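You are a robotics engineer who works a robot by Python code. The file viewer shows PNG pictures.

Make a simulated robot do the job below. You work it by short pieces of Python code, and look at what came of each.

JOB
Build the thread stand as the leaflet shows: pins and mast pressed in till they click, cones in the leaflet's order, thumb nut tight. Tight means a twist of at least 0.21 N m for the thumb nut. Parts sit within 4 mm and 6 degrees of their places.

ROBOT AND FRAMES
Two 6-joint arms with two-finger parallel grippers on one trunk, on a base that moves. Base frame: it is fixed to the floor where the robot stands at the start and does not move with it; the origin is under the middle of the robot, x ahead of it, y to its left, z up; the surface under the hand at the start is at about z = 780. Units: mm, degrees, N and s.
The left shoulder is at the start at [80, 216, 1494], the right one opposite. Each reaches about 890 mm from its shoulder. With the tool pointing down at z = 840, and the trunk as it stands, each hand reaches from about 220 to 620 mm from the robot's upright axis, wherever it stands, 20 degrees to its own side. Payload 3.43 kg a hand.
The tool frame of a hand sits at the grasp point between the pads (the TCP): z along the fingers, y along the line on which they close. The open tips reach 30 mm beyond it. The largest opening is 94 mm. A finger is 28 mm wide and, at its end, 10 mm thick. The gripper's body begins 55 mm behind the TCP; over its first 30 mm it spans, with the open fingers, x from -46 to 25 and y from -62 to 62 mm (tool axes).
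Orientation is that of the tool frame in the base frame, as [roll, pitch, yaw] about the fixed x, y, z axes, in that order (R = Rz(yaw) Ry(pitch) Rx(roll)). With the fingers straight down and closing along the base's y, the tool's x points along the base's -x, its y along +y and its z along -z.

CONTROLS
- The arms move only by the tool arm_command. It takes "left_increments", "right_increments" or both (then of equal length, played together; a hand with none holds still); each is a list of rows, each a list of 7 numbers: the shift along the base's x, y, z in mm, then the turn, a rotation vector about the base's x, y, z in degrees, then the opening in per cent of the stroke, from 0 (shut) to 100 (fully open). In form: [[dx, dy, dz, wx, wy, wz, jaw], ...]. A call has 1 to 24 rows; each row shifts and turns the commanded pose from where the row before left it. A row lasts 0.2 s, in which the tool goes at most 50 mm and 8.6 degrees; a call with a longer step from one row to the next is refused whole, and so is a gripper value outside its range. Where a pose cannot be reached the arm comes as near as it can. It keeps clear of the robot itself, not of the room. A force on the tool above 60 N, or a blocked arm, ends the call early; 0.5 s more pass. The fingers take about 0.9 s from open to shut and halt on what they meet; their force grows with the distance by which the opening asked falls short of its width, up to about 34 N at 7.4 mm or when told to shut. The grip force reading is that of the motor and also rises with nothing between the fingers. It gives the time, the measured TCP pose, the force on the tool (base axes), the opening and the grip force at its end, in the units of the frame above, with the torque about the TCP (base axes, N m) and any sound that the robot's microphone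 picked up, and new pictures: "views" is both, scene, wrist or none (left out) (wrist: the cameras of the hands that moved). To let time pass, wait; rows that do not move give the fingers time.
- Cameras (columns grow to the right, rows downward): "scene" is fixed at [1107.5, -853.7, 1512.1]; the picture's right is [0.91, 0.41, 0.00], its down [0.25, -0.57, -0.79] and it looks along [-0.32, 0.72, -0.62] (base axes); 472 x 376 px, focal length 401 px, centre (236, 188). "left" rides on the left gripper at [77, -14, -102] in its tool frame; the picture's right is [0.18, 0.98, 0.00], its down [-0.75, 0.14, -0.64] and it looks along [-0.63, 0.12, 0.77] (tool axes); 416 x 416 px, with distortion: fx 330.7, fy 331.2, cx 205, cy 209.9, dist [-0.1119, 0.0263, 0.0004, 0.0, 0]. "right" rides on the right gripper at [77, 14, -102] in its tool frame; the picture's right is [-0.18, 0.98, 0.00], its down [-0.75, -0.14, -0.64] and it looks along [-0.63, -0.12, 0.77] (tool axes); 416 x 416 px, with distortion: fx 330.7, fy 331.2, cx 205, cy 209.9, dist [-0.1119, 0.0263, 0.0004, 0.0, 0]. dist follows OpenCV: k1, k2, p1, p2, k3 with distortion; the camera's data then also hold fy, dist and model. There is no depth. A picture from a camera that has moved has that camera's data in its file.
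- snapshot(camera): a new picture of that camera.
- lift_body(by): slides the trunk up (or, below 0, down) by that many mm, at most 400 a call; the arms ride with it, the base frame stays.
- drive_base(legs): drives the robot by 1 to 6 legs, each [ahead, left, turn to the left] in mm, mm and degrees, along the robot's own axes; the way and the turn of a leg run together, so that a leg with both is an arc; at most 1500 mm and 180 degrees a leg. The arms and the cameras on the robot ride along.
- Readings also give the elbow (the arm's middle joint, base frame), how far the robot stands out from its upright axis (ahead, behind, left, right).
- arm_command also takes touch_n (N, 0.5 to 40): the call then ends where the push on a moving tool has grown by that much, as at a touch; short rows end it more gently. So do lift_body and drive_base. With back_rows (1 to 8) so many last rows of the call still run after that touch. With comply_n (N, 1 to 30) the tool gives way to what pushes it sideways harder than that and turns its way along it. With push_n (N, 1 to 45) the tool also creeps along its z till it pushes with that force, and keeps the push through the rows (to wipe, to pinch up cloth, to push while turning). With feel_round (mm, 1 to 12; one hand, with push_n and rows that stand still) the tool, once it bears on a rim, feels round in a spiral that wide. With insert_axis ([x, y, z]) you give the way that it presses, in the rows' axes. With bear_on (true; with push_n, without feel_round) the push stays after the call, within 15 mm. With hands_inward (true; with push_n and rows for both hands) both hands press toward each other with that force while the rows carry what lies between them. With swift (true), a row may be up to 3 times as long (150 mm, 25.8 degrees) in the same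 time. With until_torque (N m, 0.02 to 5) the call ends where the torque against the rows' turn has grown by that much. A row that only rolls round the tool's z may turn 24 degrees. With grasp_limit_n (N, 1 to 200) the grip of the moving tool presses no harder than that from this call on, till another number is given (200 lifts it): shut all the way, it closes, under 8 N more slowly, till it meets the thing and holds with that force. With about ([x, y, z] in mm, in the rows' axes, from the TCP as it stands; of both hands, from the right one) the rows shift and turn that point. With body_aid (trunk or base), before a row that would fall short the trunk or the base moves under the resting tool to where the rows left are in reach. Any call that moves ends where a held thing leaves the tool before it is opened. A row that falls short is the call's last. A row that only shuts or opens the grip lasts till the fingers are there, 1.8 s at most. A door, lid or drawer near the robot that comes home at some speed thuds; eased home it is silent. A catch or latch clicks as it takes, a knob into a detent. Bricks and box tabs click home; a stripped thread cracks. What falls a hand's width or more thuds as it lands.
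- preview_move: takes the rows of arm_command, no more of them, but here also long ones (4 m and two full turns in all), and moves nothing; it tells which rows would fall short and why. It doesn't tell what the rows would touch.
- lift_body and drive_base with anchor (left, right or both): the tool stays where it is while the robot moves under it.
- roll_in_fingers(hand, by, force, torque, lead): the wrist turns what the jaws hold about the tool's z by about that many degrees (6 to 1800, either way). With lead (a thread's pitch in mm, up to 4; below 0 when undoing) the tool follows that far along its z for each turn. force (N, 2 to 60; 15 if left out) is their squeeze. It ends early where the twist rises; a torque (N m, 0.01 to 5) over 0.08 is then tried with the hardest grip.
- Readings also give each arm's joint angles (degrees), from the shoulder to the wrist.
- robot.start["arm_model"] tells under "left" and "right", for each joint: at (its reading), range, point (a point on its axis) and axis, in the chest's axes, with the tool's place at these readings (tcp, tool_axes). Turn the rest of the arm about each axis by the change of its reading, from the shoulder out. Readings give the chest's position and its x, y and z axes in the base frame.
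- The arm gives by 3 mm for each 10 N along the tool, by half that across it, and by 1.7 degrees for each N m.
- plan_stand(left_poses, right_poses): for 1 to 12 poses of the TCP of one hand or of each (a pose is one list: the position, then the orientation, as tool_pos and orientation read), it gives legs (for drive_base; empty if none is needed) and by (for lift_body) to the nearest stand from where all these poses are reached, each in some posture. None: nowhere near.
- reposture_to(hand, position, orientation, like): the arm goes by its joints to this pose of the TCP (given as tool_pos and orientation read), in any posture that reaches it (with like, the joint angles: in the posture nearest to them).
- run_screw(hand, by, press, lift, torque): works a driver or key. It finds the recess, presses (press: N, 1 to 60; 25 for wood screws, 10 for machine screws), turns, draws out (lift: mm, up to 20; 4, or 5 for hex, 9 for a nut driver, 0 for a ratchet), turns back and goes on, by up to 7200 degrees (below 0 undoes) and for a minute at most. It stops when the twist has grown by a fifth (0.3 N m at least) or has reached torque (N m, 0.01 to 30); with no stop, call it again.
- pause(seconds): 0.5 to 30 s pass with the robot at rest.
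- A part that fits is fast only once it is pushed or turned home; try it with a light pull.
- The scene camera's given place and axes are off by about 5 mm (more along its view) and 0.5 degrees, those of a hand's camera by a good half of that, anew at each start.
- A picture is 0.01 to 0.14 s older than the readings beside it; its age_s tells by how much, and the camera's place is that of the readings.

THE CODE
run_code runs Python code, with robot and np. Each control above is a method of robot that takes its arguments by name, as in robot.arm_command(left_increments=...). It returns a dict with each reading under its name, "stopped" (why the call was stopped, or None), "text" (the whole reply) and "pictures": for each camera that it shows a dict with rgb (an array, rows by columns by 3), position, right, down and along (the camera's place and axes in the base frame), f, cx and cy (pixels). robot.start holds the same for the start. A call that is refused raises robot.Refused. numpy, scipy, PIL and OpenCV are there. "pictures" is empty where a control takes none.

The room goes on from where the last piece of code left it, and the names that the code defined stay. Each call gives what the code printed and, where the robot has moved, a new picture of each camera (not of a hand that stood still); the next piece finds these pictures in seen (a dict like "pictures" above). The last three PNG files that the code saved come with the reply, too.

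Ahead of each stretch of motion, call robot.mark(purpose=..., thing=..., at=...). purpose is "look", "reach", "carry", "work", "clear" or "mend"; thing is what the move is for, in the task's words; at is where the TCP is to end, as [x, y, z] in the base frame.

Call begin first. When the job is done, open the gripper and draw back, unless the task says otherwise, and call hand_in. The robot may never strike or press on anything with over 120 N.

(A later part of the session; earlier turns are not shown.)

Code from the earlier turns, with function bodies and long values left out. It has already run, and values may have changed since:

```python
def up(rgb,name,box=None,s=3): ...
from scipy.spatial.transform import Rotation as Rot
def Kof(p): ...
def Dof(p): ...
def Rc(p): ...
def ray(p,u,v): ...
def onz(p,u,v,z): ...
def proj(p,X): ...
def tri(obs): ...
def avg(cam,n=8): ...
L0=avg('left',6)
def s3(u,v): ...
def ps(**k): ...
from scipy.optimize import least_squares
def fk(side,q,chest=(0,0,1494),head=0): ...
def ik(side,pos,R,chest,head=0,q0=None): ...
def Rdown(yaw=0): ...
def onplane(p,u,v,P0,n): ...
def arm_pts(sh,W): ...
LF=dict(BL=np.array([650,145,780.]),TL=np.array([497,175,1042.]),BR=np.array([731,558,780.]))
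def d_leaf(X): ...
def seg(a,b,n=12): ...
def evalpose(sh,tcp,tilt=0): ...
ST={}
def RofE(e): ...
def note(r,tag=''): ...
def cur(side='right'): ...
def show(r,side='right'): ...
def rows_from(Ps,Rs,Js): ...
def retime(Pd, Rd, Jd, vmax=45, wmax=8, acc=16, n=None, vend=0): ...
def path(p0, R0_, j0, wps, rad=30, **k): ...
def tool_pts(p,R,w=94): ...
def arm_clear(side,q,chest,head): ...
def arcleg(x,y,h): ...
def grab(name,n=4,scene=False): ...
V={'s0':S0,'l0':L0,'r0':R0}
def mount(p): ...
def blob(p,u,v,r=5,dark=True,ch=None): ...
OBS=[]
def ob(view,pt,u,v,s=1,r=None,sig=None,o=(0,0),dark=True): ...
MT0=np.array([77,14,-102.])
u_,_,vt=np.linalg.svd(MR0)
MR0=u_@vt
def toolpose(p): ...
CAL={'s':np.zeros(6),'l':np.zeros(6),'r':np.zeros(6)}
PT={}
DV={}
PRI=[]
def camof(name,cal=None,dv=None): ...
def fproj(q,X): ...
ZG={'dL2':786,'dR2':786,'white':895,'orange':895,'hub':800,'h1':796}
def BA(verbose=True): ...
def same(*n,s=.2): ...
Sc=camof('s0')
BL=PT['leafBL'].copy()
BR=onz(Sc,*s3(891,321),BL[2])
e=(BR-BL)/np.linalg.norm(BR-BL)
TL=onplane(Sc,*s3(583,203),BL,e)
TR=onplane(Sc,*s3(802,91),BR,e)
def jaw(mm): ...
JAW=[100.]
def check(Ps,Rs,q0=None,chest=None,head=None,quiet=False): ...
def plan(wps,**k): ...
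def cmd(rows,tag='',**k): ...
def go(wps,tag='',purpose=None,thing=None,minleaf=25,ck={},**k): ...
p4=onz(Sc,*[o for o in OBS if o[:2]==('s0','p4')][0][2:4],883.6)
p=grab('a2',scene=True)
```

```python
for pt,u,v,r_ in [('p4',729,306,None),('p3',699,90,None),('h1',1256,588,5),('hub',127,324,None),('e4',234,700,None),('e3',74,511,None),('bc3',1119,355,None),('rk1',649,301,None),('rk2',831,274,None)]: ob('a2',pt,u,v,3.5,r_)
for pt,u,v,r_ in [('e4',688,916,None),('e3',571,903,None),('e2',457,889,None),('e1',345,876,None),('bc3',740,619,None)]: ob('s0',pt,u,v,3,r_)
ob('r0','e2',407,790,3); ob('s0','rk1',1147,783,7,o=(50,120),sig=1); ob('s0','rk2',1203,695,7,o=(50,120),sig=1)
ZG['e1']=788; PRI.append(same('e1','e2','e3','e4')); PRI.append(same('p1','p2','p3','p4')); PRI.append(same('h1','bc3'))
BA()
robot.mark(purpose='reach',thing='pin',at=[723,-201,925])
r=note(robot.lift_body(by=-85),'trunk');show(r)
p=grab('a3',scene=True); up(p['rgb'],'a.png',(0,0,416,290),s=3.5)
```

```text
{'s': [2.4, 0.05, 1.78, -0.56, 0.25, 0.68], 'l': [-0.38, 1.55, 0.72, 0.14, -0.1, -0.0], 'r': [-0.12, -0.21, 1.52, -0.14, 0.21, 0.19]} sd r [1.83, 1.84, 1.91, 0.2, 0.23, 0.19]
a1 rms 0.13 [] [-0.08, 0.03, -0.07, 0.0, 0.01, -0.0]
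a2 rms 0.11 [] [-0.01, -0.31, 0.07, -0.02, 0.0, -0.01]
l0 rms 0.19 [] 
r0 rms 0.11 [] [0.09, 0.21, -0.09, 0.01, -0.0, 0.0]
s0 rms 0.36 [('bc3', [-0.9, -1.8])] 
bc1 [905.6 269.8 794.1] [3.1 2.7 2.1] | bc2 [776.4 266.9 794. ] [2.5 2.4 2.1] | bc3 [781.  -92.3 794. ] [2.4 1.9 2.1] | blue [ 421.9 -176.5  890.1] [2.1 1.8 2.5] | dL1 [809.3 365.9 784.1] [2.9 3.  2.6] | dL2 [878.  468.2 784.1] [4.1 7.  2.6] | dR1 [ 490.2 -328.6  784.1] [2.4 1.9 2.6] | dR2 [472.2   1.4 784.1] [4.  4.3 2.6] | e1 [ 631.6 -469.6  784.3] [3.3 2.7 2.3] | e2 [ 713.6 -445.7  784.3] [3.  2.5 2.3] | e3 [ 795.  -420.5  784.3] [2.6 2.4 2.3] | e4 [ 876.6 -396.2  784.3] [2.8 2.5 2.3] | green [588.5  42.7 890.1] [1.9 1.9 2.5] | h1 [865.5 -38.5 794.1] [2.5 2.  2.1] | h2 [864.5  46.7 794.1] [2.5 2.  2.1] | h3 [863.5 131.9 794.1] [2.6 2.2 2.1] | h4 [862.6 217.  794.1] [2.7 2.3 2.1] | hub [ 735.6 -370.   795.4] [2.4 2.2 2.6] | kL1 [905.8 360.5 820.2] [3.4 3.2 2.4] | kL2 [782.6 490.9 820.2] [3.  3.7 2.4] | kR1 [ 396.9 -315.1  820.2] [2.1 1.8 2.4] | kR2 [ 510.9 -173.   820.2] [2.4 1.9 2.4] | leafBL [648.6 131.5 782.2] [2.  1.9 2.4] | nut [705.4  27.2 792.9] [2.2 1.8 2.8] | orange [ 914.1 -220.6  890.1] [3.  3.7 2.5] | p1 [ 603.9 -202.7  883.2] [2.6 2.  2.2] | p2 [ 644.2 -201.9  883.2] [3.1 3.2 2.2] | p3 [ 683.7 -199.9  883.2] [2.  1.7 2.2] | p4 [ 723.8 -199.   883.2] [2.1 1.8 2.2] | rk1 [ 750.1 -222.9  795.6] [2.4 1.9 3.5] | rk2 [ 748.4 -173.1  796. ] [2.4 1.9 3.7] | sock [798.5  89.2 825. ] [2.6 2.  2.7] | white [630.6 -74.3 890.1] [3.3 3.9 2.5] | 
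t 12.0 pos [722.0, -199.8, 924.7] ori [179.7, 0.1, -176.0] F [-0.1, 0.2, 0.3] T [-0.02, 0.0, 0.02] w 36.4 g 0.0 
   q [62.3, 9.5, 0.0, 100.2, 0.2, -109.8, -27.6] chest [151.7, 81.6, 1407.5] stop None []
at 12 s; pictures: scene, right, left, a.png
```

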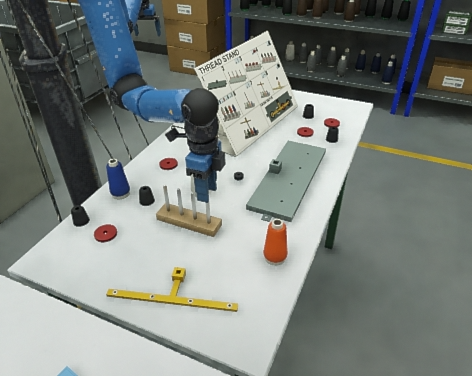

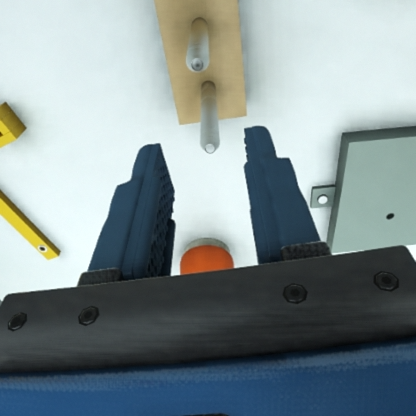

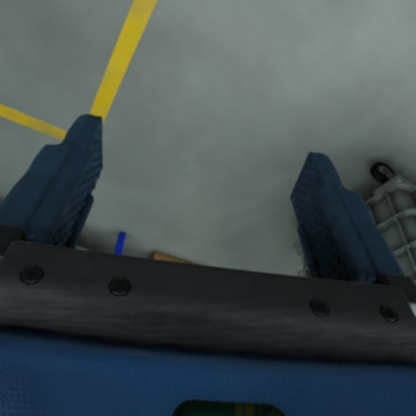

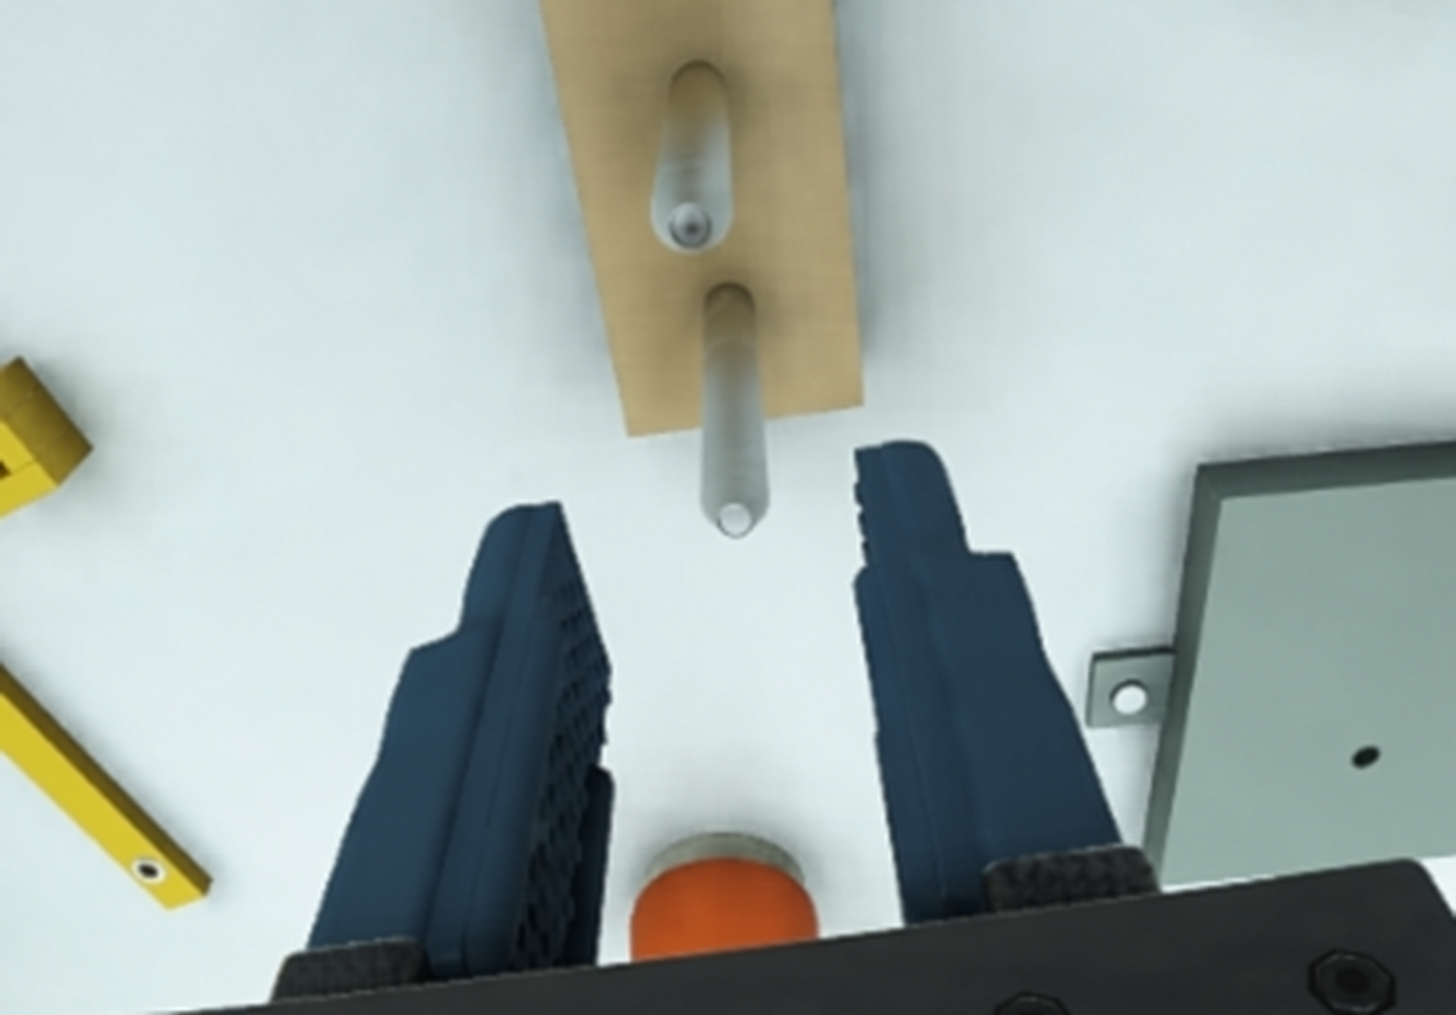

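```python
for pt,u,v,r_ in [('p4',734,519,None),('p3',690,224,None),('h1',1365,756,5),('e4',147,870,None),('bc3',1221,498,None),('rk1',627,437,None),('rk2',864,405,None)]: ob('a3',pt,u,v,3.5,r_)
ob('a3','lug',1130,699,3.5);ob('a2','lug',1058,538,3.5);ob('a3','bc3b',1198,465,3.5);ob('a2','bc3b',1105,335,3.5)
ob('a3','p4b',729,306,3.5,sig=1);ob('a2','p4b',727,193,3.5,sig=1);ob('a3','p3b',697,87,3.5,sig=1);ob('a2','p3b',704,24,3.5,sig=1)
OBS[:]=[o for o in OBS if o[:2]!=('s0','bc3')]
PRI.append(same('rk1','rk2','p4b','p3b',s=.5))
BA()
def toolcam():
    q=dict(V['a3']);c=CAL['r'];q['position']=MT0+c[:3];q['right'],q['down'],q['along']=(Rot.from_rotvec(np.radians(c[3:])).as_matrix()@MR0).T;return q
tc=toolcam()
for nm,u,v,s in (('L94',299,465,3),('R94',933,353,3),('L94far',358,598,3),('R94far',932,512,3),('L36',559,503,3.5),('R36',855,451,3.5),('L36far',611,668,3.5)):
    print(nm,onz(tc,(u+.5)/s-.5,(v+.5)/s-.5,30))
q=camof('a3');print('pin dia',np.linalg.norm(onz(q,701/3.5,500/3.5,875)-onz(q,770/3.5,492/3.5,875)),'hole',np.linalg.norm(onz(q,1351/3.5,759/3.5,794)-onz(q,1379/3.5,753/3.5,794)))
```

```text
{'s': [2.14, 0.57, 1.55, -0.55, 0.23, 0.7], 'l': [-0.29, 1.58, 0.61, 0.15, -0.1, 0.02], 'r': [-0.39, -0.61, 1.45, -0.23, 0.24, 0.16]} sd r [1.77, 1.81, 1.89, 0.18, 0.22, 0.19]
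a1 rms 0.12 [] [-0.07, 0.07, -0.03, 0.01, 0.01, 0.0]
a2 rms 0.14 [] [-0.32, 0.02, 0.06, -0.0, 0.02, -0.0]
a3 rms 0.12 [] [0.28, -0.39, 0.01, -0.01, -0.01, -0.01]
l0 rms 0.19 [] 
r0 rms 0.12 [] [0.1, 0.22, -0.12, 0.01, 0.0, 0.0]
s0 rms 0.27 [] 
bc1 [905.1 269.9 794.3] [3.  2.6 2.1] | bc2 [776.1 267.  794.3] [2.4 2.3 2.1] | bc3 [780.1 -91.7 794.3] [2.2 1.8 2.1] | bc3b [781.3 -90.5 775.8] [3.9 3.  6.8] | blue [ 422.  -176.5  890.2] [2.  1.8 2.5] | dL1 [809.1 366.  784.3] [2.8 2.9 2.6] | dL2 [877.5 468.7 784.3] [4.1 6.9 2.6] | dR1 [ 490.2 -328.3  784.2] [2.4 1.9 2.6] | dR2 [472.2   1.4 784.3] [4.  4.3 2.6] | e1 [ 631.4 -469.   783.8] [3.2 2.7 2.2] | e2 [ 713.6 -445.3  783.8] [2.9 2.5 2.2] | e3 [ 794.8 -419.9  783.8] [2.5 2.3 2.2] | e4 [ 876.2 -395.4  783.8] [2.6 2.4 2.2] | green [588.5  42.9 890.2] [1.8 1.8 2.5] | h1 [865.1 -37.9 794.3] [2.4 1.9 2. ] | h2 [864.1  47.1 794.4] [2.5 2.  2. ] | h3 [863.2 132.1 794.4] [2.5 2.1 2. ] | h4 [862.2 217.2 794.4] [2.6 2.3 2.1] | hub [ 735.4 -369.5  795.1] [2.3 2.2 2.6] | kL1 [905.5 360.6 820.4] [3.4 3.1 2.4] | kL2 [782.3 490.9 820.4] [3.  3.6 2.4] | kR1 [ 397.  -315.   820.4] [2.  1.8 2.4] | kR2 [ 511.  -172.8  820.3] [2.3 1.9 2.4] | leafBL [648.6 131.7 782.3] [2.  1.9 2.4] | lug [ 845.3 -103.   783.9] [4.8 2.7 6. ] | nut [705.4  27.5 793. ] [2.1 1.8 2.8] | orange [ 913.9 -220.2  890.2] [2.9 3.7 2.5] | p1 [ 604.  -202.6  883.2] [2.6 2.  2.1] | p2 [ 644.1 -201.7  883.2] [3.1 3.2 2.1] | p3 [ 683.5 -199.5  883.2] [1.9 1.7 2.1] | p3b [ 683.3 -199.1  795.9] [2.  1.7 2.8] | p4 [ 723.6 -198.7  883.2] [2.1 1.7 2.1] | p4b [ 724.  -198.   795.9] [2.2 1.8 2.8] | rk1 [ 749.7 -222.6  795.9] [2.3 1.8 2.8] | rk2 [ 748.3 -172.3  795.9] [2.2 1.7 2.8] | sock [798.3  89.5 825.2] [2.6 2.  2.6] | white [630.5 -74.1 890.2] [3.2 3.9 2.5] | 
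L94 [ 11.2 -47.6  30. ]
R94 [11.6 47.1 30. ]
L94far [-14.8 -47.5  30. ]
R94far [-15.5  47.1  30. ]
L36 [ 11.3 -19.1  30. ]
R36 [11.4 18.5 30. ]
L36far [-15.  -18.9  30. ]
pin dia 10.05672080091162 hole 7.782200256557297
at 12 s; pictures: none, as the robot has not moved
```

```python
g=(PT['p4']+PT['p4b'])/2
r=go([([g[0]+1,g[1],862],Rdown(4),jaw(24))],'at p4','reach','pin',vmax=25,acc=10)
r=cmd([[0,0,0,0,0,0,0]],'grip p4')
p=grab('g4'); up(p['rgb'],'a.png',(0,0,416,290),s=3.5)
```

```text
rows 5 ikerr 0.0 leaf arm/tool [192.7 280.3] elbow z 1055 qmin [  61.9    8.4   90.4   -0.  -110.   -27.6] qmax [ 62.4   9.5 100.4   0.3 -98.9 -27.2]
t 13.5 pos [725.2, -199.6, 863.1] ori [-180.0, 0.0, -176.0] F [0.2, -0.2, 0.2] T [-0.02, 0.0, 0.01] w 24.3 g 0.1 
   q [61.9, 8.6, 0.0, 90.2, -0.1, -98.7, -27.3] chest [151.8, 81.6, 1407.4] stop None ["right joints allow a turn about the tool's z of: [200.0, -140.0]"]
t 14.3 pos [725.2, -199.4, 862.8] ori [-180.0, 0.0, -176.0] F [0.1, 0.2, -0.5] T [0.01, -0.01, -0.01] w 8.9 g 34.6 
   q [61.9, 8.6, 0.0, 90.1, -0.1, -98.7, -27.3] chest [151.8, 81.7, 1407.4] stop None ["right joints allow a turn about the tool's z of: [200.0, -140.0]"]
at 14 s; pictures: scene, right, a.png
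```

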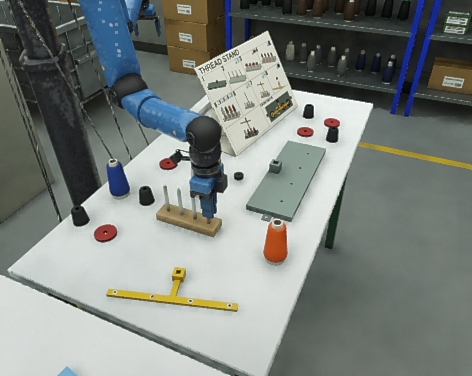

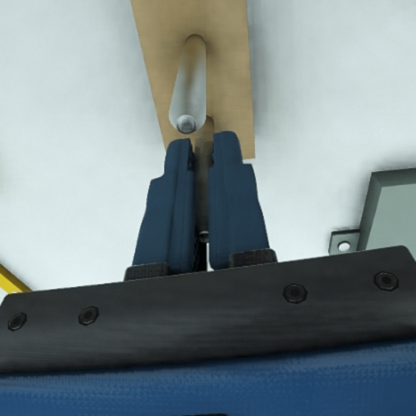

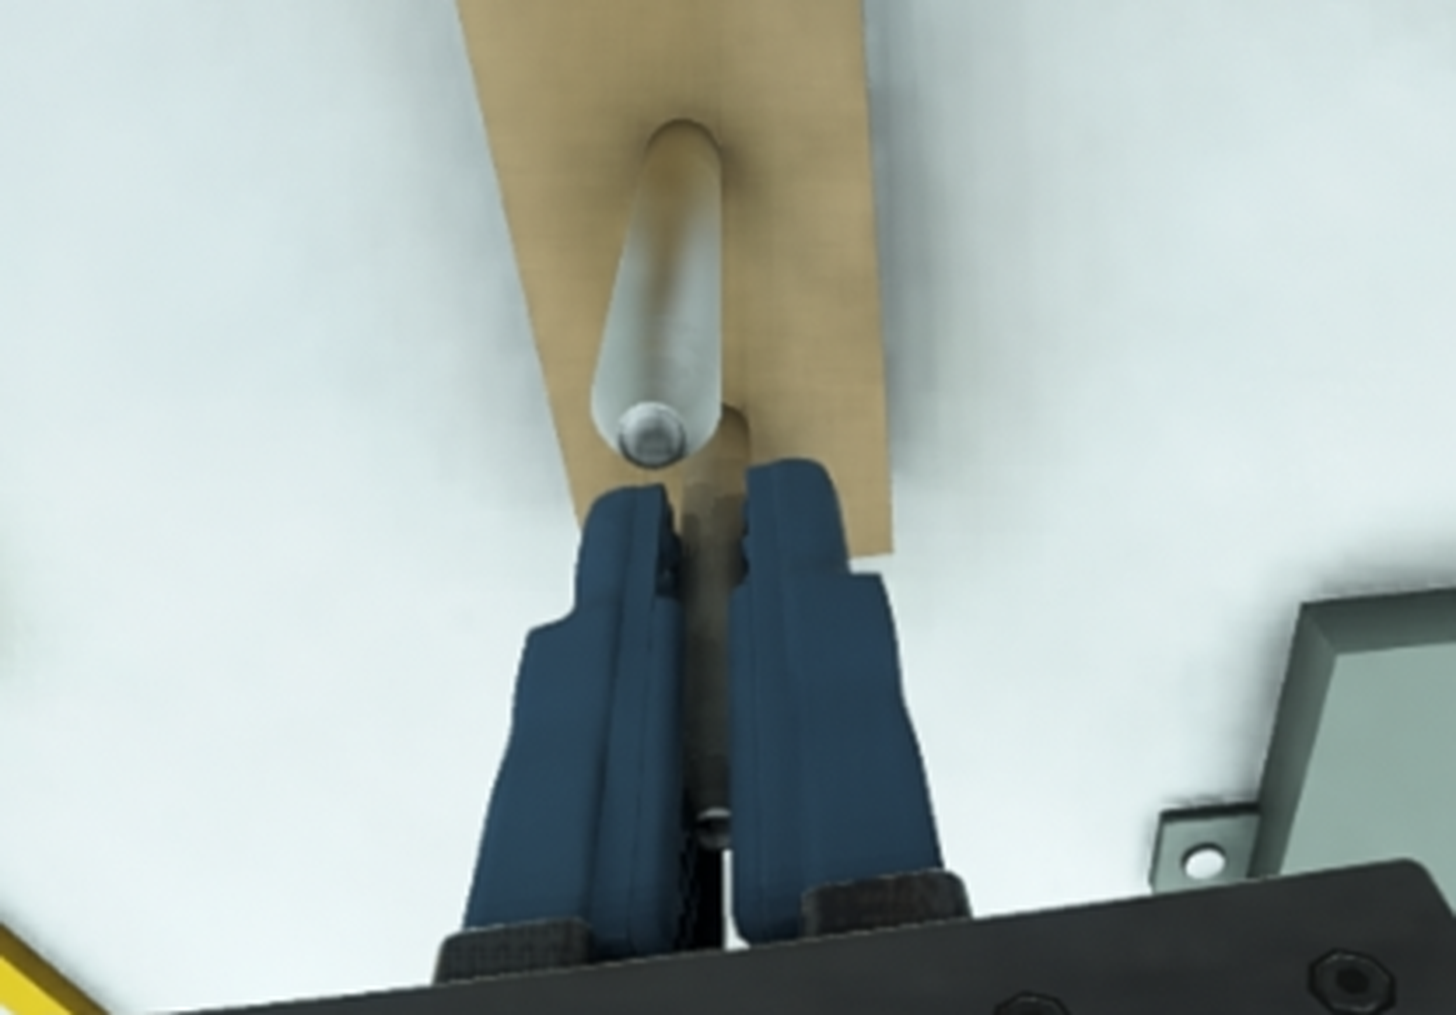

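```python
ob('g4','p3',652,434,3.5);ob('g4','lug',1204,862,3.5);ob('g4','bc3',1337,655,3.5);ob('g4','bc3b',1302,603,3.5);ob('g4','rk2',894,553,3.5);ob('g4','p3b',683,153,3.5,sig=1)
BA(False);print(PT['h4'],PT['p4'],CAL['r'])
p0,_=cur();h=PT['h4']
r=go([([p0[0],p0[1],930],None,0,28),([h[0]+1,h[1],930],None,0,28),([h[0]+1,h[1],897],None,0)],'hover h4','carry','pin',acc=12)
p=grab('h4a',scene=True); up(p['rgb'],'a.png',(110,40,310,200),s=7)
```

```text
[861.6 216.6 794.9] [ 723.  -198.5  883.7] [ 0.3  0.1  1.7 -0.1  0.2  0.2]
rows 15 ikerr 0.0 leaf arm/tool [ 96.9 175.2] elbow z 1055 qmin [  12.4    8.6   49.2   -0.  -110.8  -27.4] qmax [ 62.1  39.  100.9  -0.  -88.2  22.2]
t 17.7 pos [865.1, 216.3, 896.8] ori [179.9, 0.0, -176.0] F [0.4, -0.3, -0.8] T [-0.01, -0.01, 0.02] w 8.9 g 33.7 
   q [12.3, 39.5, 0.0, 48.0, -0.1, -87.5, 22.3] chest [151.9, 81.6, 1407.5] stop None ["right joints allow a turn about the tool's z of: [150.0, -190.0]"]
at 18 s; pictures: scene, right, a.png
```

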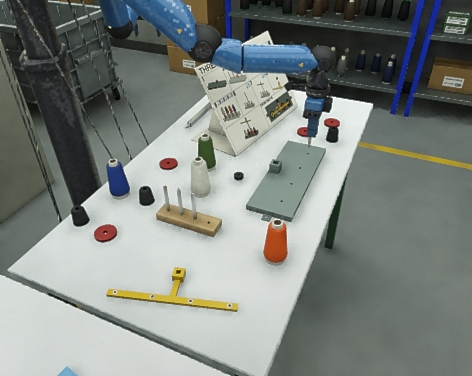

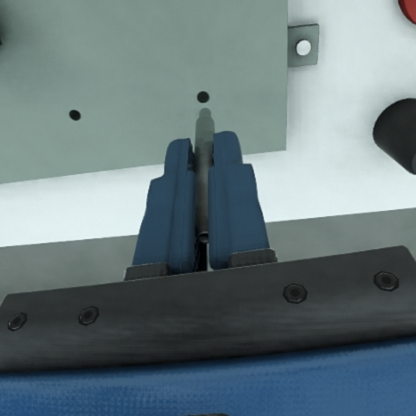

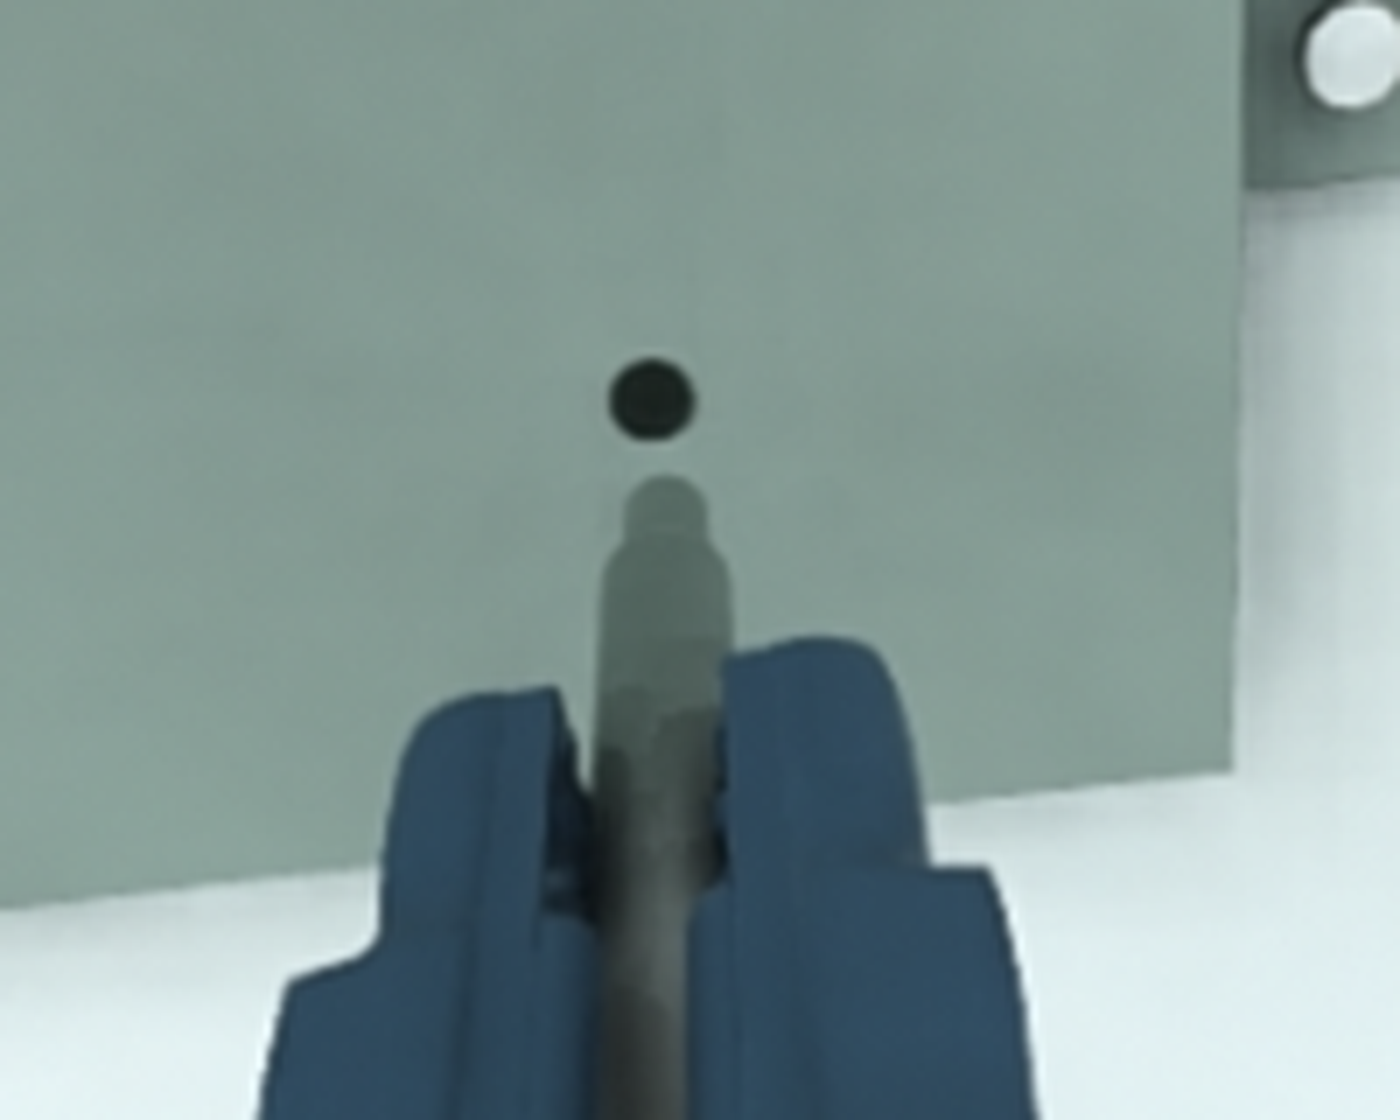

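```python
def autoob(view,pts,r=9):
    q=camof(view)
    for n in pts:
        u,v=fproj(q,PT[n])[0]; u2,v2=blob(V[view],u,v,r); print(n,'pred',round(u,1),round(v,1),'found',round(u2,1),round(v2,1))
        OBS[:]=[x for x in OBS if x[:2]!=(view,n)]; OBS.append((view,n,u2,v2,.25))
autoob('h4a',['h3','h4']); ob('h4a','bc1',1234,771,7,o=(110,40),sig=.5)
BA(False);print(PT['h4'],np.round(CAL['r'],2).tolist(),np.round(DV['h4a'],2).tolist())
def tpose(view):
    t,Rt=toolpose(V[view]);d=DV.get(view,np.zeros(6));return t+d[:3],Rot.from_rotvec(np.radians(d[3:])).as_matrix()@Rt
def intool(view,X): t,Rt=tpose(view);return Rt.T@(X-t)
tc=toolcam()
print('at grip: top',intool('g4',PT['p4']),'foot',intool('g4',PT['p4b']))
print('top seen',onz(tc,(716+.5)/3.5-.5,(826+.5)/3.5-.5,-20.7))
for z in (76,78,80,82,84): print('tip',onz(tc,(666+.5)/7-.5+110,(515+.5)/7-.5+40,z))
for z in (64,66,68,70): print('shoulder',onz(tc,(666+.5)/7-.5+110,(592+.5)/7-.5+40,z))
print('hole in tool',intool('h4a',PT['h4']))
print('spigot d',np.linalg.norm(onz(tc,625/7+110,520/7+40,80)-onz(tc,708/7+110,515/7+40,80)),'hole d',np.linalg.norm(onz(tc,610/7+110,400/7+40,102)-onz(tc,695/7+110,400/7+40,102)))
```

```text
h3 pred 76.0 113.2 found 74.5 114.7
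h4 pred 205.0 94.8 found 202.6 96.7
[861.4 214.7 795.2] [1.28, -0.07, 1.75, -0.07, 0.17, 0.33] [-0.18, 0.22, 0.03, -0.01, 0.01, 0.01]
at grip: top [  3.    0.2 -21.5] foot [ 2.6  0.7 64.8]
top seen [  2.2  -0.9 -20.7]
tip [ 3.5 -0.5 76. ]
tip [ 2.7 -0.7 78. ]
tip [ 1.8 -0.8 80. ]
tip [ 1. -1. 82.]
tip [ 0.1 -1.1 84. ]
shoulder [ 2.5 -0.7 64. ]
shoulder [ 1.6 -0.9 66. ]
shoulder [ 0.6 -1.1 68. ]
shoulder [-0.3 -1.2 70. ]
hole in tool [  3.7  -1.7 101.6]
spigot d 6.842875396447867 hole d 7.608617614684951
at 18 s; pictures: none, as the robot has not moved
```

```python
def rel(d,n=3,j=None,w=(0,0,0)):
    f={1:[1],2:[.55,.45],3:[.33,.42,.25]}.get(n) or list(np.sin(np.pi*(np.arange(n)+.7)/(n+.2))/np.sin(np.pi*(np.arange(n)+.7)/(n+.2)).sum())
    return [[float(x) for x in np.r_[np.array(d)*k,np.array(w)*k,JAW[0] if j is None else j]] for k in f]
robot.mark(purpose='carry',thing='pin',at=[863.8,215.2,878])
r=cmd(rel([-1.2,-1.1,-19]),'low h4')
p=grab('h4b'); up(p['rgb'],'a.png',(160,70,260,160),s=12)
```

```text
t 18.8 pos [861.7, 215.1, 876.8] ori [-180.0, -0.1, -176.0] F [-0.5, 0.4, -0.5] T [0.01, 0.02, 0.01] w 8.9 g 33.9 
   q [12.3, 40.1, 0.0, 43.2, -0.1, -83.3, 22.3] chest [151.9, 81.7, 1407.4] stop None ["right joints allow a turn about the tool's z of: [150.0, -190.0]"]
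at 19 s; pictures: scene, right, a.png
```

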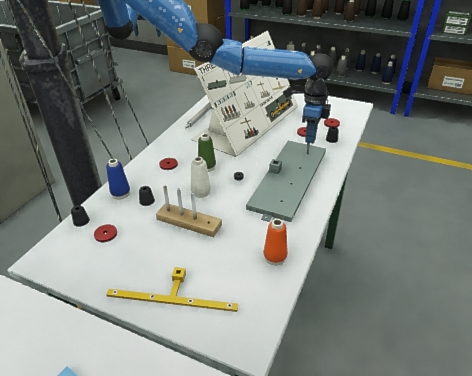

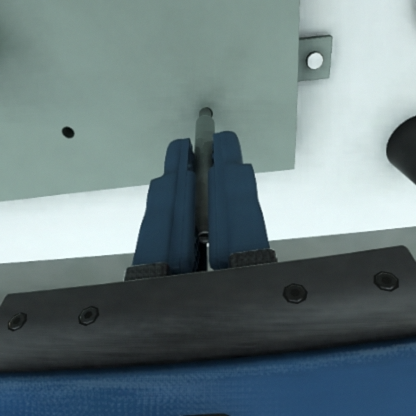

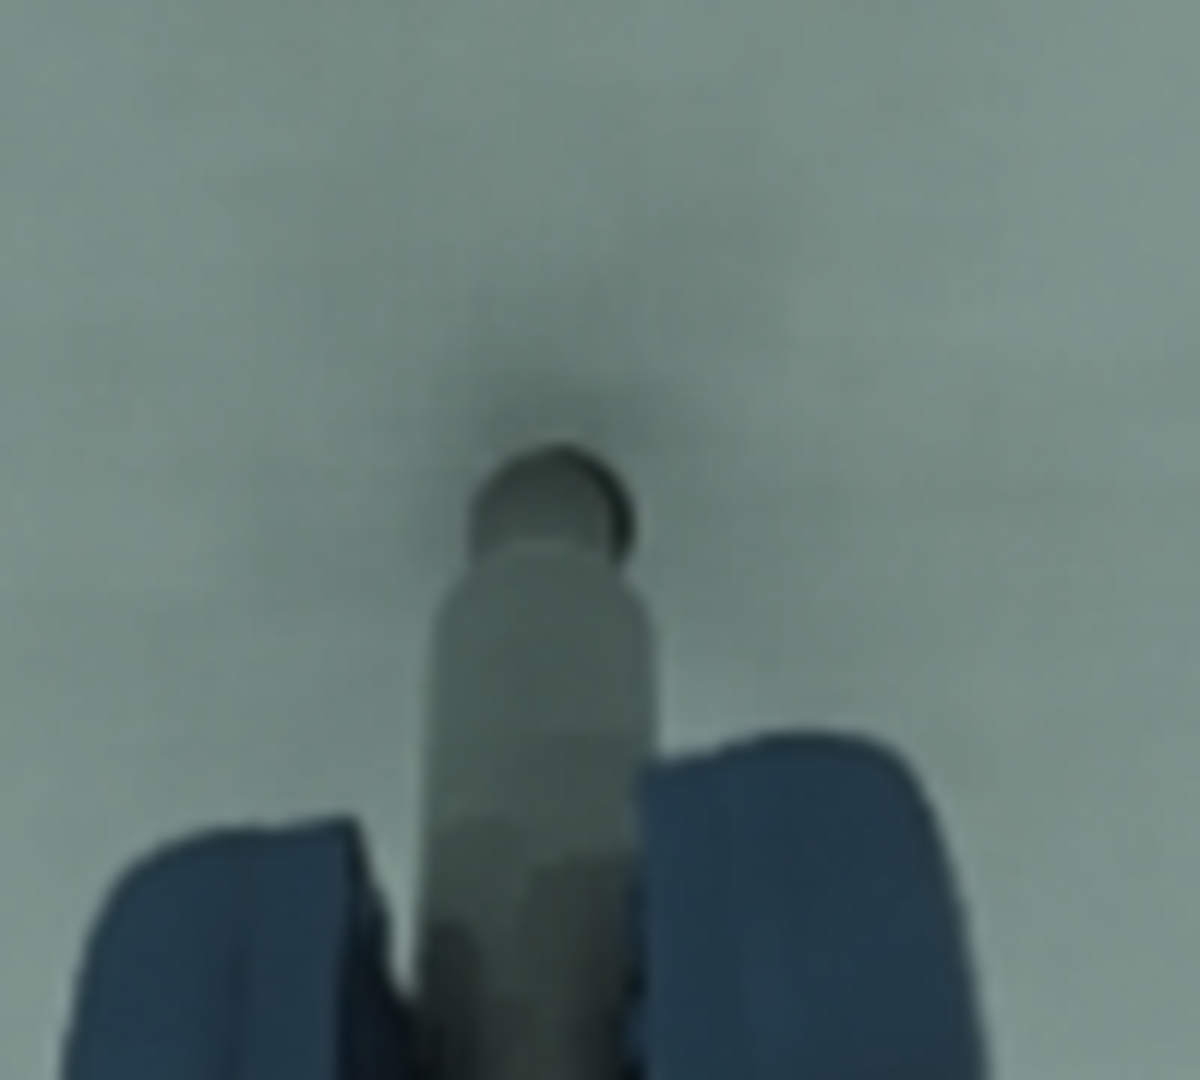

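```python
autoob('h4b',['h3']); ob('h4b','h4',555,523,12,o=(160,70),sig=.35)
BA(False);tc=toolcam()
hl=intool('h4b',PT['h4']);tip=onz(tc,(543+.5)/12-.5+160,(521+.5)/12-.5+70,79);print(hl,tip,np.round(DV['h4b'],2))
d=tpose('h4b')[1]@(hl-tip);print(d)
robot.mark(purpose='work',thing='pin into the base',at=[862.5,215.6,860])
rows=[[float(d[0]),float(d[1]),-1,0,0,0,0]]+[[0,0,-2,0,0,0,0]]*9
r=cmd(rows,'ins h4',touch_n=5)
```

```text
h3 pred 68.7 133.0 found 67.7 131.9
[ 1.2 -0.1 81.2] [ 2.4 -0.4 79. ] [ 0.5  0.  -0.2  0.  -0.   0. ]
[ 1.2  0.4 -2.2]
t 21.2 pos [863.2, 216.5, 863.0] ori [-179.9, 0.4, -176.0] F [2.2, 0.8, -1.6] T [0.04, -0.14, 0.0] w 8.9 g 34.3 
   q [12.2, 41.1, 0.0, 39.0, -0.3, -79.8, 22.4] chest [152.2, 81.8, 1407.4] stop stopped in row 10 (right hand): the force on the tool changed by as much as was asked; the commanded pose now lies on the row's line, as far along as the tool got ["right joints allow a turn about the tool's z of: [150.0, -190.0]", "stopped in row 10 (right hand): the force on the tool changed by as much as was asked; the commanded pose now lies on the row's line, as far along as the tool got"]
at 21 s; pictures: scene, right
```

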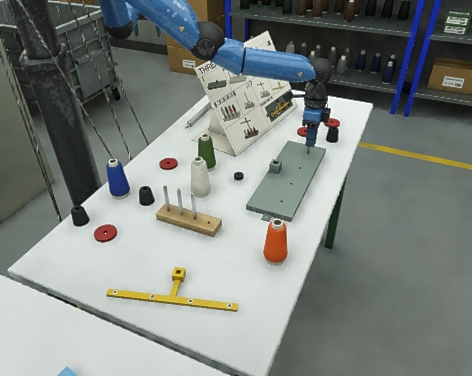

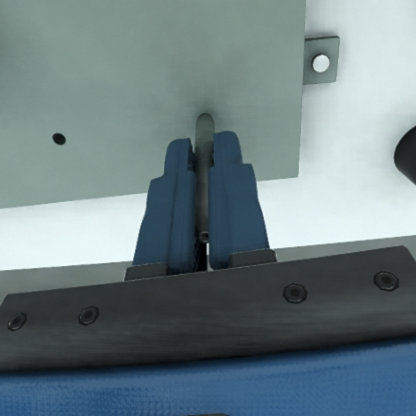

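```python
r=cmd([[0,0,0,0,0,0,0]]*7,'press h4',push_n=25)
print(r['text'])
p=grab('h4c'); up(p['rgb'],'a.png',(150,70,270,260),s=6)
```

```text
t 22.7 pos [864.1, 216.0, 859.0] ori [-179.6, 0.0, -176.0] F [-0.9, -2.6, 25.1] T [-0.12, 0.24, 0.03] w 8.9 g 33.9 
   q [12.2, 44.3, 0.0, 31.3, -0.4, -75.8, 22.4] chest [147.5, 79.4, 1410.3] stop None ["right joints allow a turn about the tool's z of: [150.0, -190.0]", 'heard: snap']
clock: 22.7
left_tool_pos: [-75.5, 709.8, 937.3]
left_orientation: [-179.8, 11.9, -69.4]
left_contact_force: [0.0, -0.2, -0.5]
left_mean force: [0.15, -0.04, -0.06]
left_torque: [0.0, -0.02, -0.03]
left_gripper_width: 94.1
left_finger_force: 0.0
left_joint angles: [71.9, 8.0, 0.0, 103.8, 0.0, -99.9, 0.0]
left_elbow: [47.5, 382.6, 1059.5]
right_tool_pos: [864.1, 216.0, 859.0]
right_orientation: [-179.6, 0.0, -176.0]
right_contact_force: [-0.9, -2.6, 25.1]
right_mean force: [0.08, -1.78, 15.72]
right_torque: [-0.12, 0.24, 0.03]
right_gripper_width: 8.9
right_finger_force: 33.9
right_joint angles: [12.2, 44.3, 0.0, 31.3, -0.4, -75.8, 22.4]
right_elbow: [597.7, 86.8, 1176.3]
right joints allow a turn about the tool's z of: [150.0, -190.0]
trunk travel left (down, up): [-741.0, 99.0]
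robot x, y, heading: [150.5, 80.3, 38.7]
stands out: [689.0, 372.0, 670.0, 392.0]
chest position: [147.5, 79.4, 1410.3]
chest axes: [[0.7819, 0.6234, 0.0033], [-0.6234, 0.7819, -0.0015], [-0.0035, -0.0009, 1.0]]
heard: snap
at 23 s; pictures: scene, right, left, a.png
```

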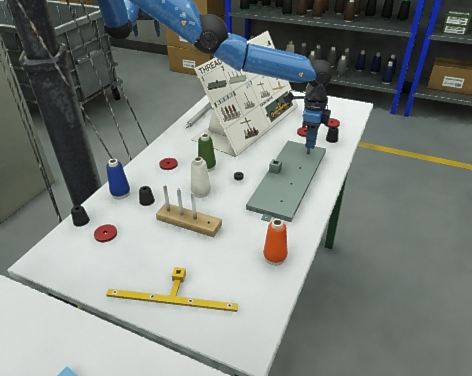

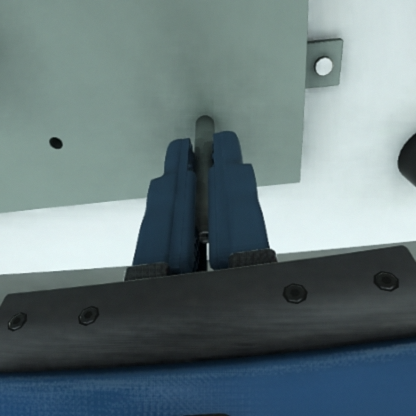

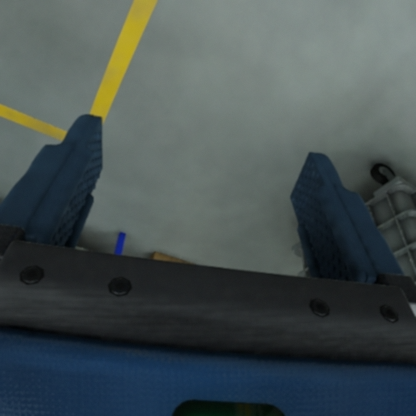

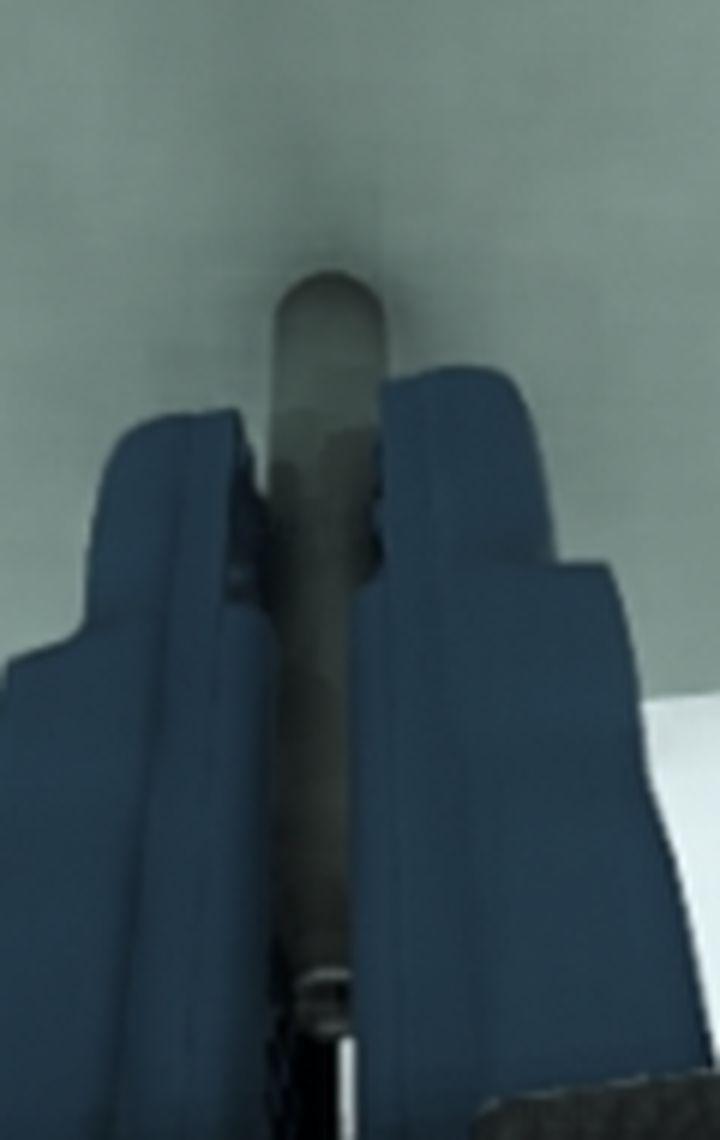

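```python
robot.mark(purpose='work',thing='pin, light pull',at=[864,216,861])
r=cmd([[0,0,1.2,0,0,0,0]]*2+[[0,0,0,0,0,0,0]]*2,'pull h4'); print(r.get('right_mean force'))
```

```text
t 23.6 pos [864.1, 216.0, 859.0] ori [-179.6, 0.0, -176.0] F [-0.6, -1.9, 19.5] T [-0.1, 0.17, -0.02] w 8.9 g 34.1 
   q [12.2, 43.8, 0.0, 32.4, -0.4, -76.4, 22.4] chest [149.0, 79.2, 1408.1] stop None ["right joints allow a turn about the tool's z of: [150.0, -190.0]"]
[-0.47, -2.32, 19.54]
at 24 s; pictures: scene
```

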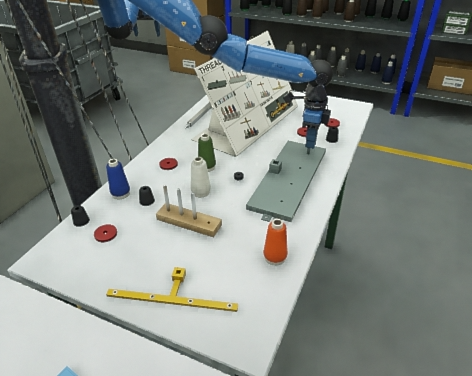

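```python
r=cmd([[0,0,3.5,0,0,0,0]]*3+[[0,0,0,0,0,0,0]]*2,'pull h4'); print(r.get('right_mean force'))
```

```text
t 24.7 pos [864.1, 215.8, 859.1] ori [-179.7, 0.1, -176.0] F [2.2, 0.7, 0.9] T [0.05, -0.09, 0.0] w 8.9 g 34.2 
   q [12.2, 42.2, 0.0, 35.9, -0.3, -78.0, 22.4] chest [151.7, 80.5, 1408.7] stop None ["right joints allow a turn about the tool's z of: [150.0, -190.0]"]
[2.51, 0.03, 1.25]
at 25 s; pictures: scene
```

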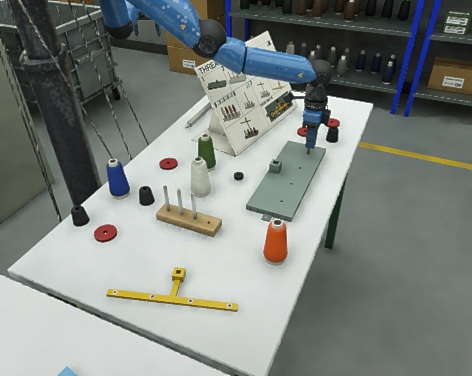

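```python
r=cmd([[0,0,3.5,0,0,0,0]]+[[0,0,0,0,0,0,0]]*2,'pull h4'); print(r.get('right_mean force'))
```

```text
t 25.4 pos [864.0, 215.7, 859.1] ori [-179.7, 0.1, -176.0] F [2.3, 1.2, -5.5] T [0.08, -0.18, 0.01] w 8.9 g 34.2 
   q [12.2, 41.8, 0.0, 36.8, -0.3, -78.5, 22.4] chest [152.9, 81.4, 1409.2] stop None ["right joints allow a turn about the tool's z of: [150.0, -190.0]"]
[2.19, 1.08, -5.62]
at 25 s; pictures: scene
```

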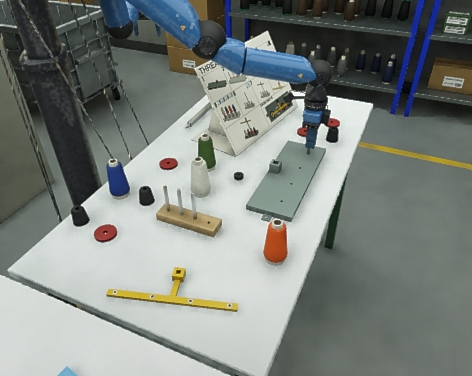

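```python
def release(mm,thing):
    p0,_=cur(); robot.mark(purpose='clear',thing=thing,at=[float(x) for x in p0]); return cmd([[0,0,0,0,0,0,jaw(mm)]],'release')
def fetchpin(n):
    p0,_=cur(); g=PT[n]+[-1,0,0]
    r=go([([p0[0],p0[1],935],None,None,22),([g[0],g[1],935],Rdown(4),None,22),([g[0],g[1],862],None,None)],'at '+n,'reach','pin',acc=12)
    return r
release(26,'pin'); fetchpin('p3')
p=grab('g3o'); up(p['rgb'],'a.png',(110,0,310,280),s=4)
```

```text
t 27.1 pos [864.6, 216.6, 859.5] ori [-179.8, 0.4, -176.0] F [0.6, 0.1, 0.3] T [0.01, 0.02, 0.01] w 25.8 g 0.1 
   q [12.2, 41.7, 0.0, 37.0, -0.3, -78.4, 22.4] chest [152.0, 81.6, 1408.5] stop None ["right joints allow a turn about the tool's z of: [150.0, -190.0]"]
rows 17 ikerr 0.0 leaf arm/tool [ 95.5 156.9] elbow z 1048 qmin [  12.4    2.1   36.6   -0.3 -113.   -30.1] qmax [ 64.8  41.9 108.9  -0.  -78.3  22.4]
t 30.7 pos [677.4, -200.4, 863.5] ori [-179.8, -0.6, -176.1] F [0.2, 0.2, -0.6] T [0.01, 0.03, -0.01] w 25.8 g 0.1 
   q [64.8, 2.0, 0.0, 98.4, -0.4, -101.0, -30.4] chest [151.9, 81.3, 1408.5] stop None ["right joints allow a turn about the tool's z of: [200.0, -140.0]"]
at 31 s; pictures: scene, right, a.png
```

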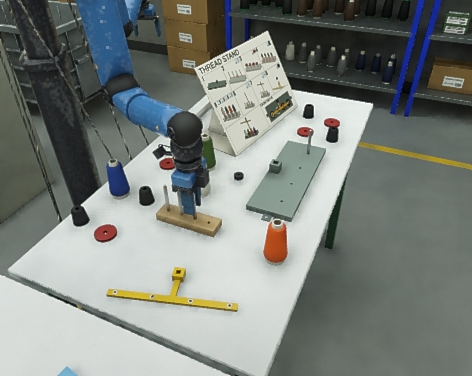

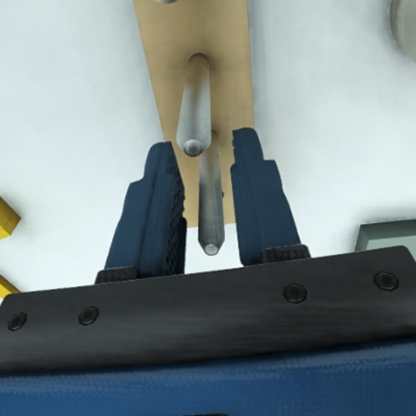

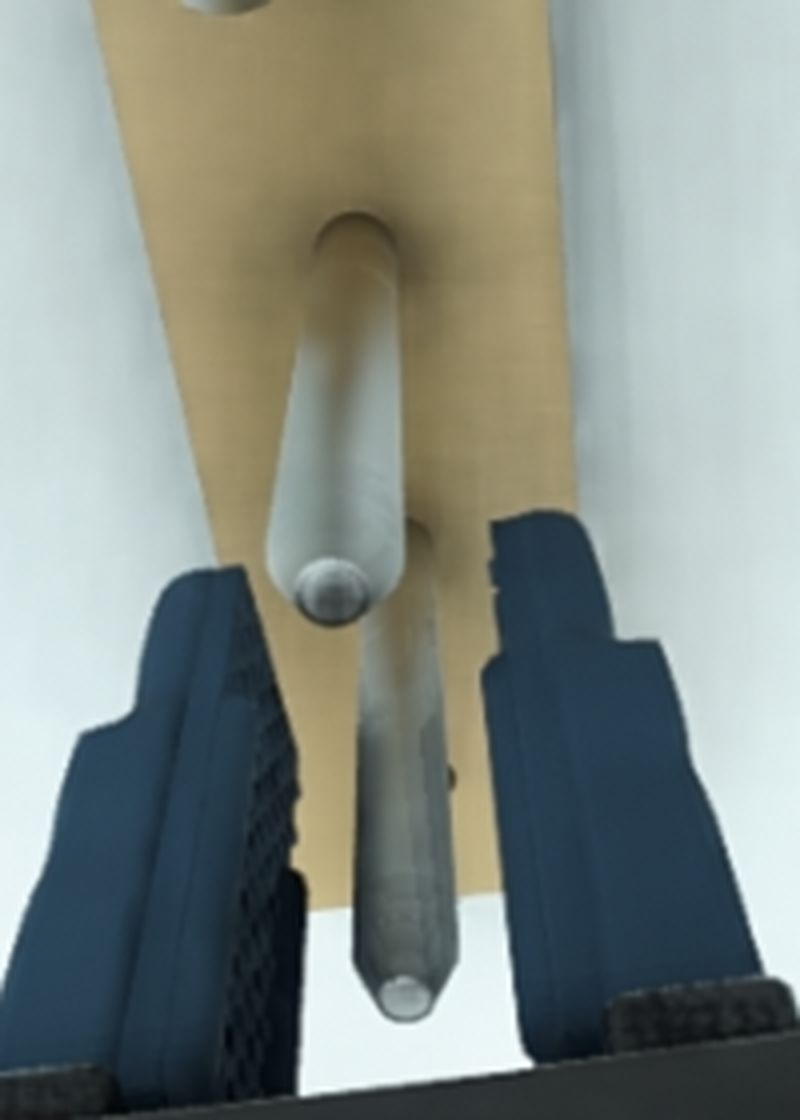

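```python
ob('g3o','p3',405,996,4,o=(110,0));ob('g3o','p2',331,591,4,o=(110,0));ob('g3o','p2b',356,252,4,o=(110,0),sig=1)
PRI.append(same('p2b','p3b',s=.5));ZG['p2b']=797
BA(False);print(intool('g3o',PT['p3']),intool('g3o',PT['p3b']),PT['p3'],PT['p2'],PT['p1'],np.round(DV['g3o'],2))
# keep my own estimate of the commanded pose: summed increments, blended with free-air readings
CMD={'p':cur()[0],'R':cur()[1]}
def cmd(rows,tag='',free=.4,**k):
    r=note(robot.arm_command(right_increments=rows,**k),tag);JAW[0]=rows[-1][6]
    for w in rows:
        CMD['p']=CMD['p']+w[:3];CMD['R']=Rot.from_rotvec(np.radians(w[3:6])).as_matrix()@CMD['R']
    p,R=cur()
    if r['stopped'] or 'push_n' in k: CMD['p']=p
    elif free and np.linalg.norm(r['right_contact_force'])<2.5 and np.abs(np.array(rows)[:,:3]).sum()>15:
        e=p-CMD['p'];CMD['p']=CMD['p']+(free if np.linalg.norm(e)<5 else .9)*e;CMD['R']=Rot.from_rotvec(free*Rot.from_matrix(R@CMD['R'].T).as_rotvec()).as_matrix()@CMD['R']
    show(r);return r
def plan(wps,**k):
    Ps,Rs,Js=path(CMD['p'],CMD['R'],JAW[0],wps,**k); o=check(Ps,Rs); return rows_from(Ps,Rs,Js),o
def drot(R): return list(np.degrees(Rot.from_matrix(R@CMD['R'].T).as_rotvec()))
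robot.mark(purpose='reach',thing='pin',at=[681,-199.8,863])
r=cmd([[3.5,.5,0]+drot(Rdown(4))+[jaw(20)],[0,0,0,0,0,0,0]],'grip p3')
p=grab('g3')
def carrypin(hn,off):
    p0=CMD['p'];h=PT[hn]+off
    return go([([p0[0],p0[1],930],None,0,28),([h[0],h[1],930],None,0,28),([h[0],h[1],893],None,0)],'hover '+hn,'carry','pin',acc=12)
if 8<r['right_gripper_width']<10.5:
    carrypin('h3',[0,0,0]); p=grab('h3a'); up(p['rgb'],'a.png',(150,70,270,260),s=6)
```

```text
[ -4.3   0.4 -20.5] [-4.9  1.  65.8] [ 681.8 -199.7  883.9] [ 642.1 -200.4  883.9] [ 601.9 -203.   883.9] [-0.1 -0.  -0.1  0.  -0.   0. ]
t 31.4 pos [680.0, -200.1, 864.3] ori [180.0, 0.0, -176.0] F [-0.2, -0.3, 1.0] T [-0.01, 0.02, -0.04] w 8.7 g 33.8 
   q [64.6, 2.2, 0.0, 98.3, 0.0, -100.6, -30.0] chest [151.9, 81.4, 1408.5] stop None ["right joints allow a turn about the tool's z of: [200.0, -140.0]"]
rows 14 ikerr 0.0 leaf arm/tool [111.1 185.3] elbow z 1048 qmin [  20.6    2.2   61.6   -0.  -112.   -30.1] qmax [ 64.8  31.3 107.2  -0.  -93.   14.1]
t 34.6 pos [865.4, 135.6, 894.3] ori [179.9, 0.0, -176.0] F [-0.1, 0.0, -0.5] T [0.02, -0.01, -0.03] w 8.7 g 34.3 
   q [20.2, 32.4, 0.0, 60.2, 0.1, -92.6, 14.3] chest [152.2, 81.6, 1408.5] stop None ["right joints allow a turn about the tool's z of: [150.0, -180.0]"]
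at 35 s; pictures: scene, right, a.png
```

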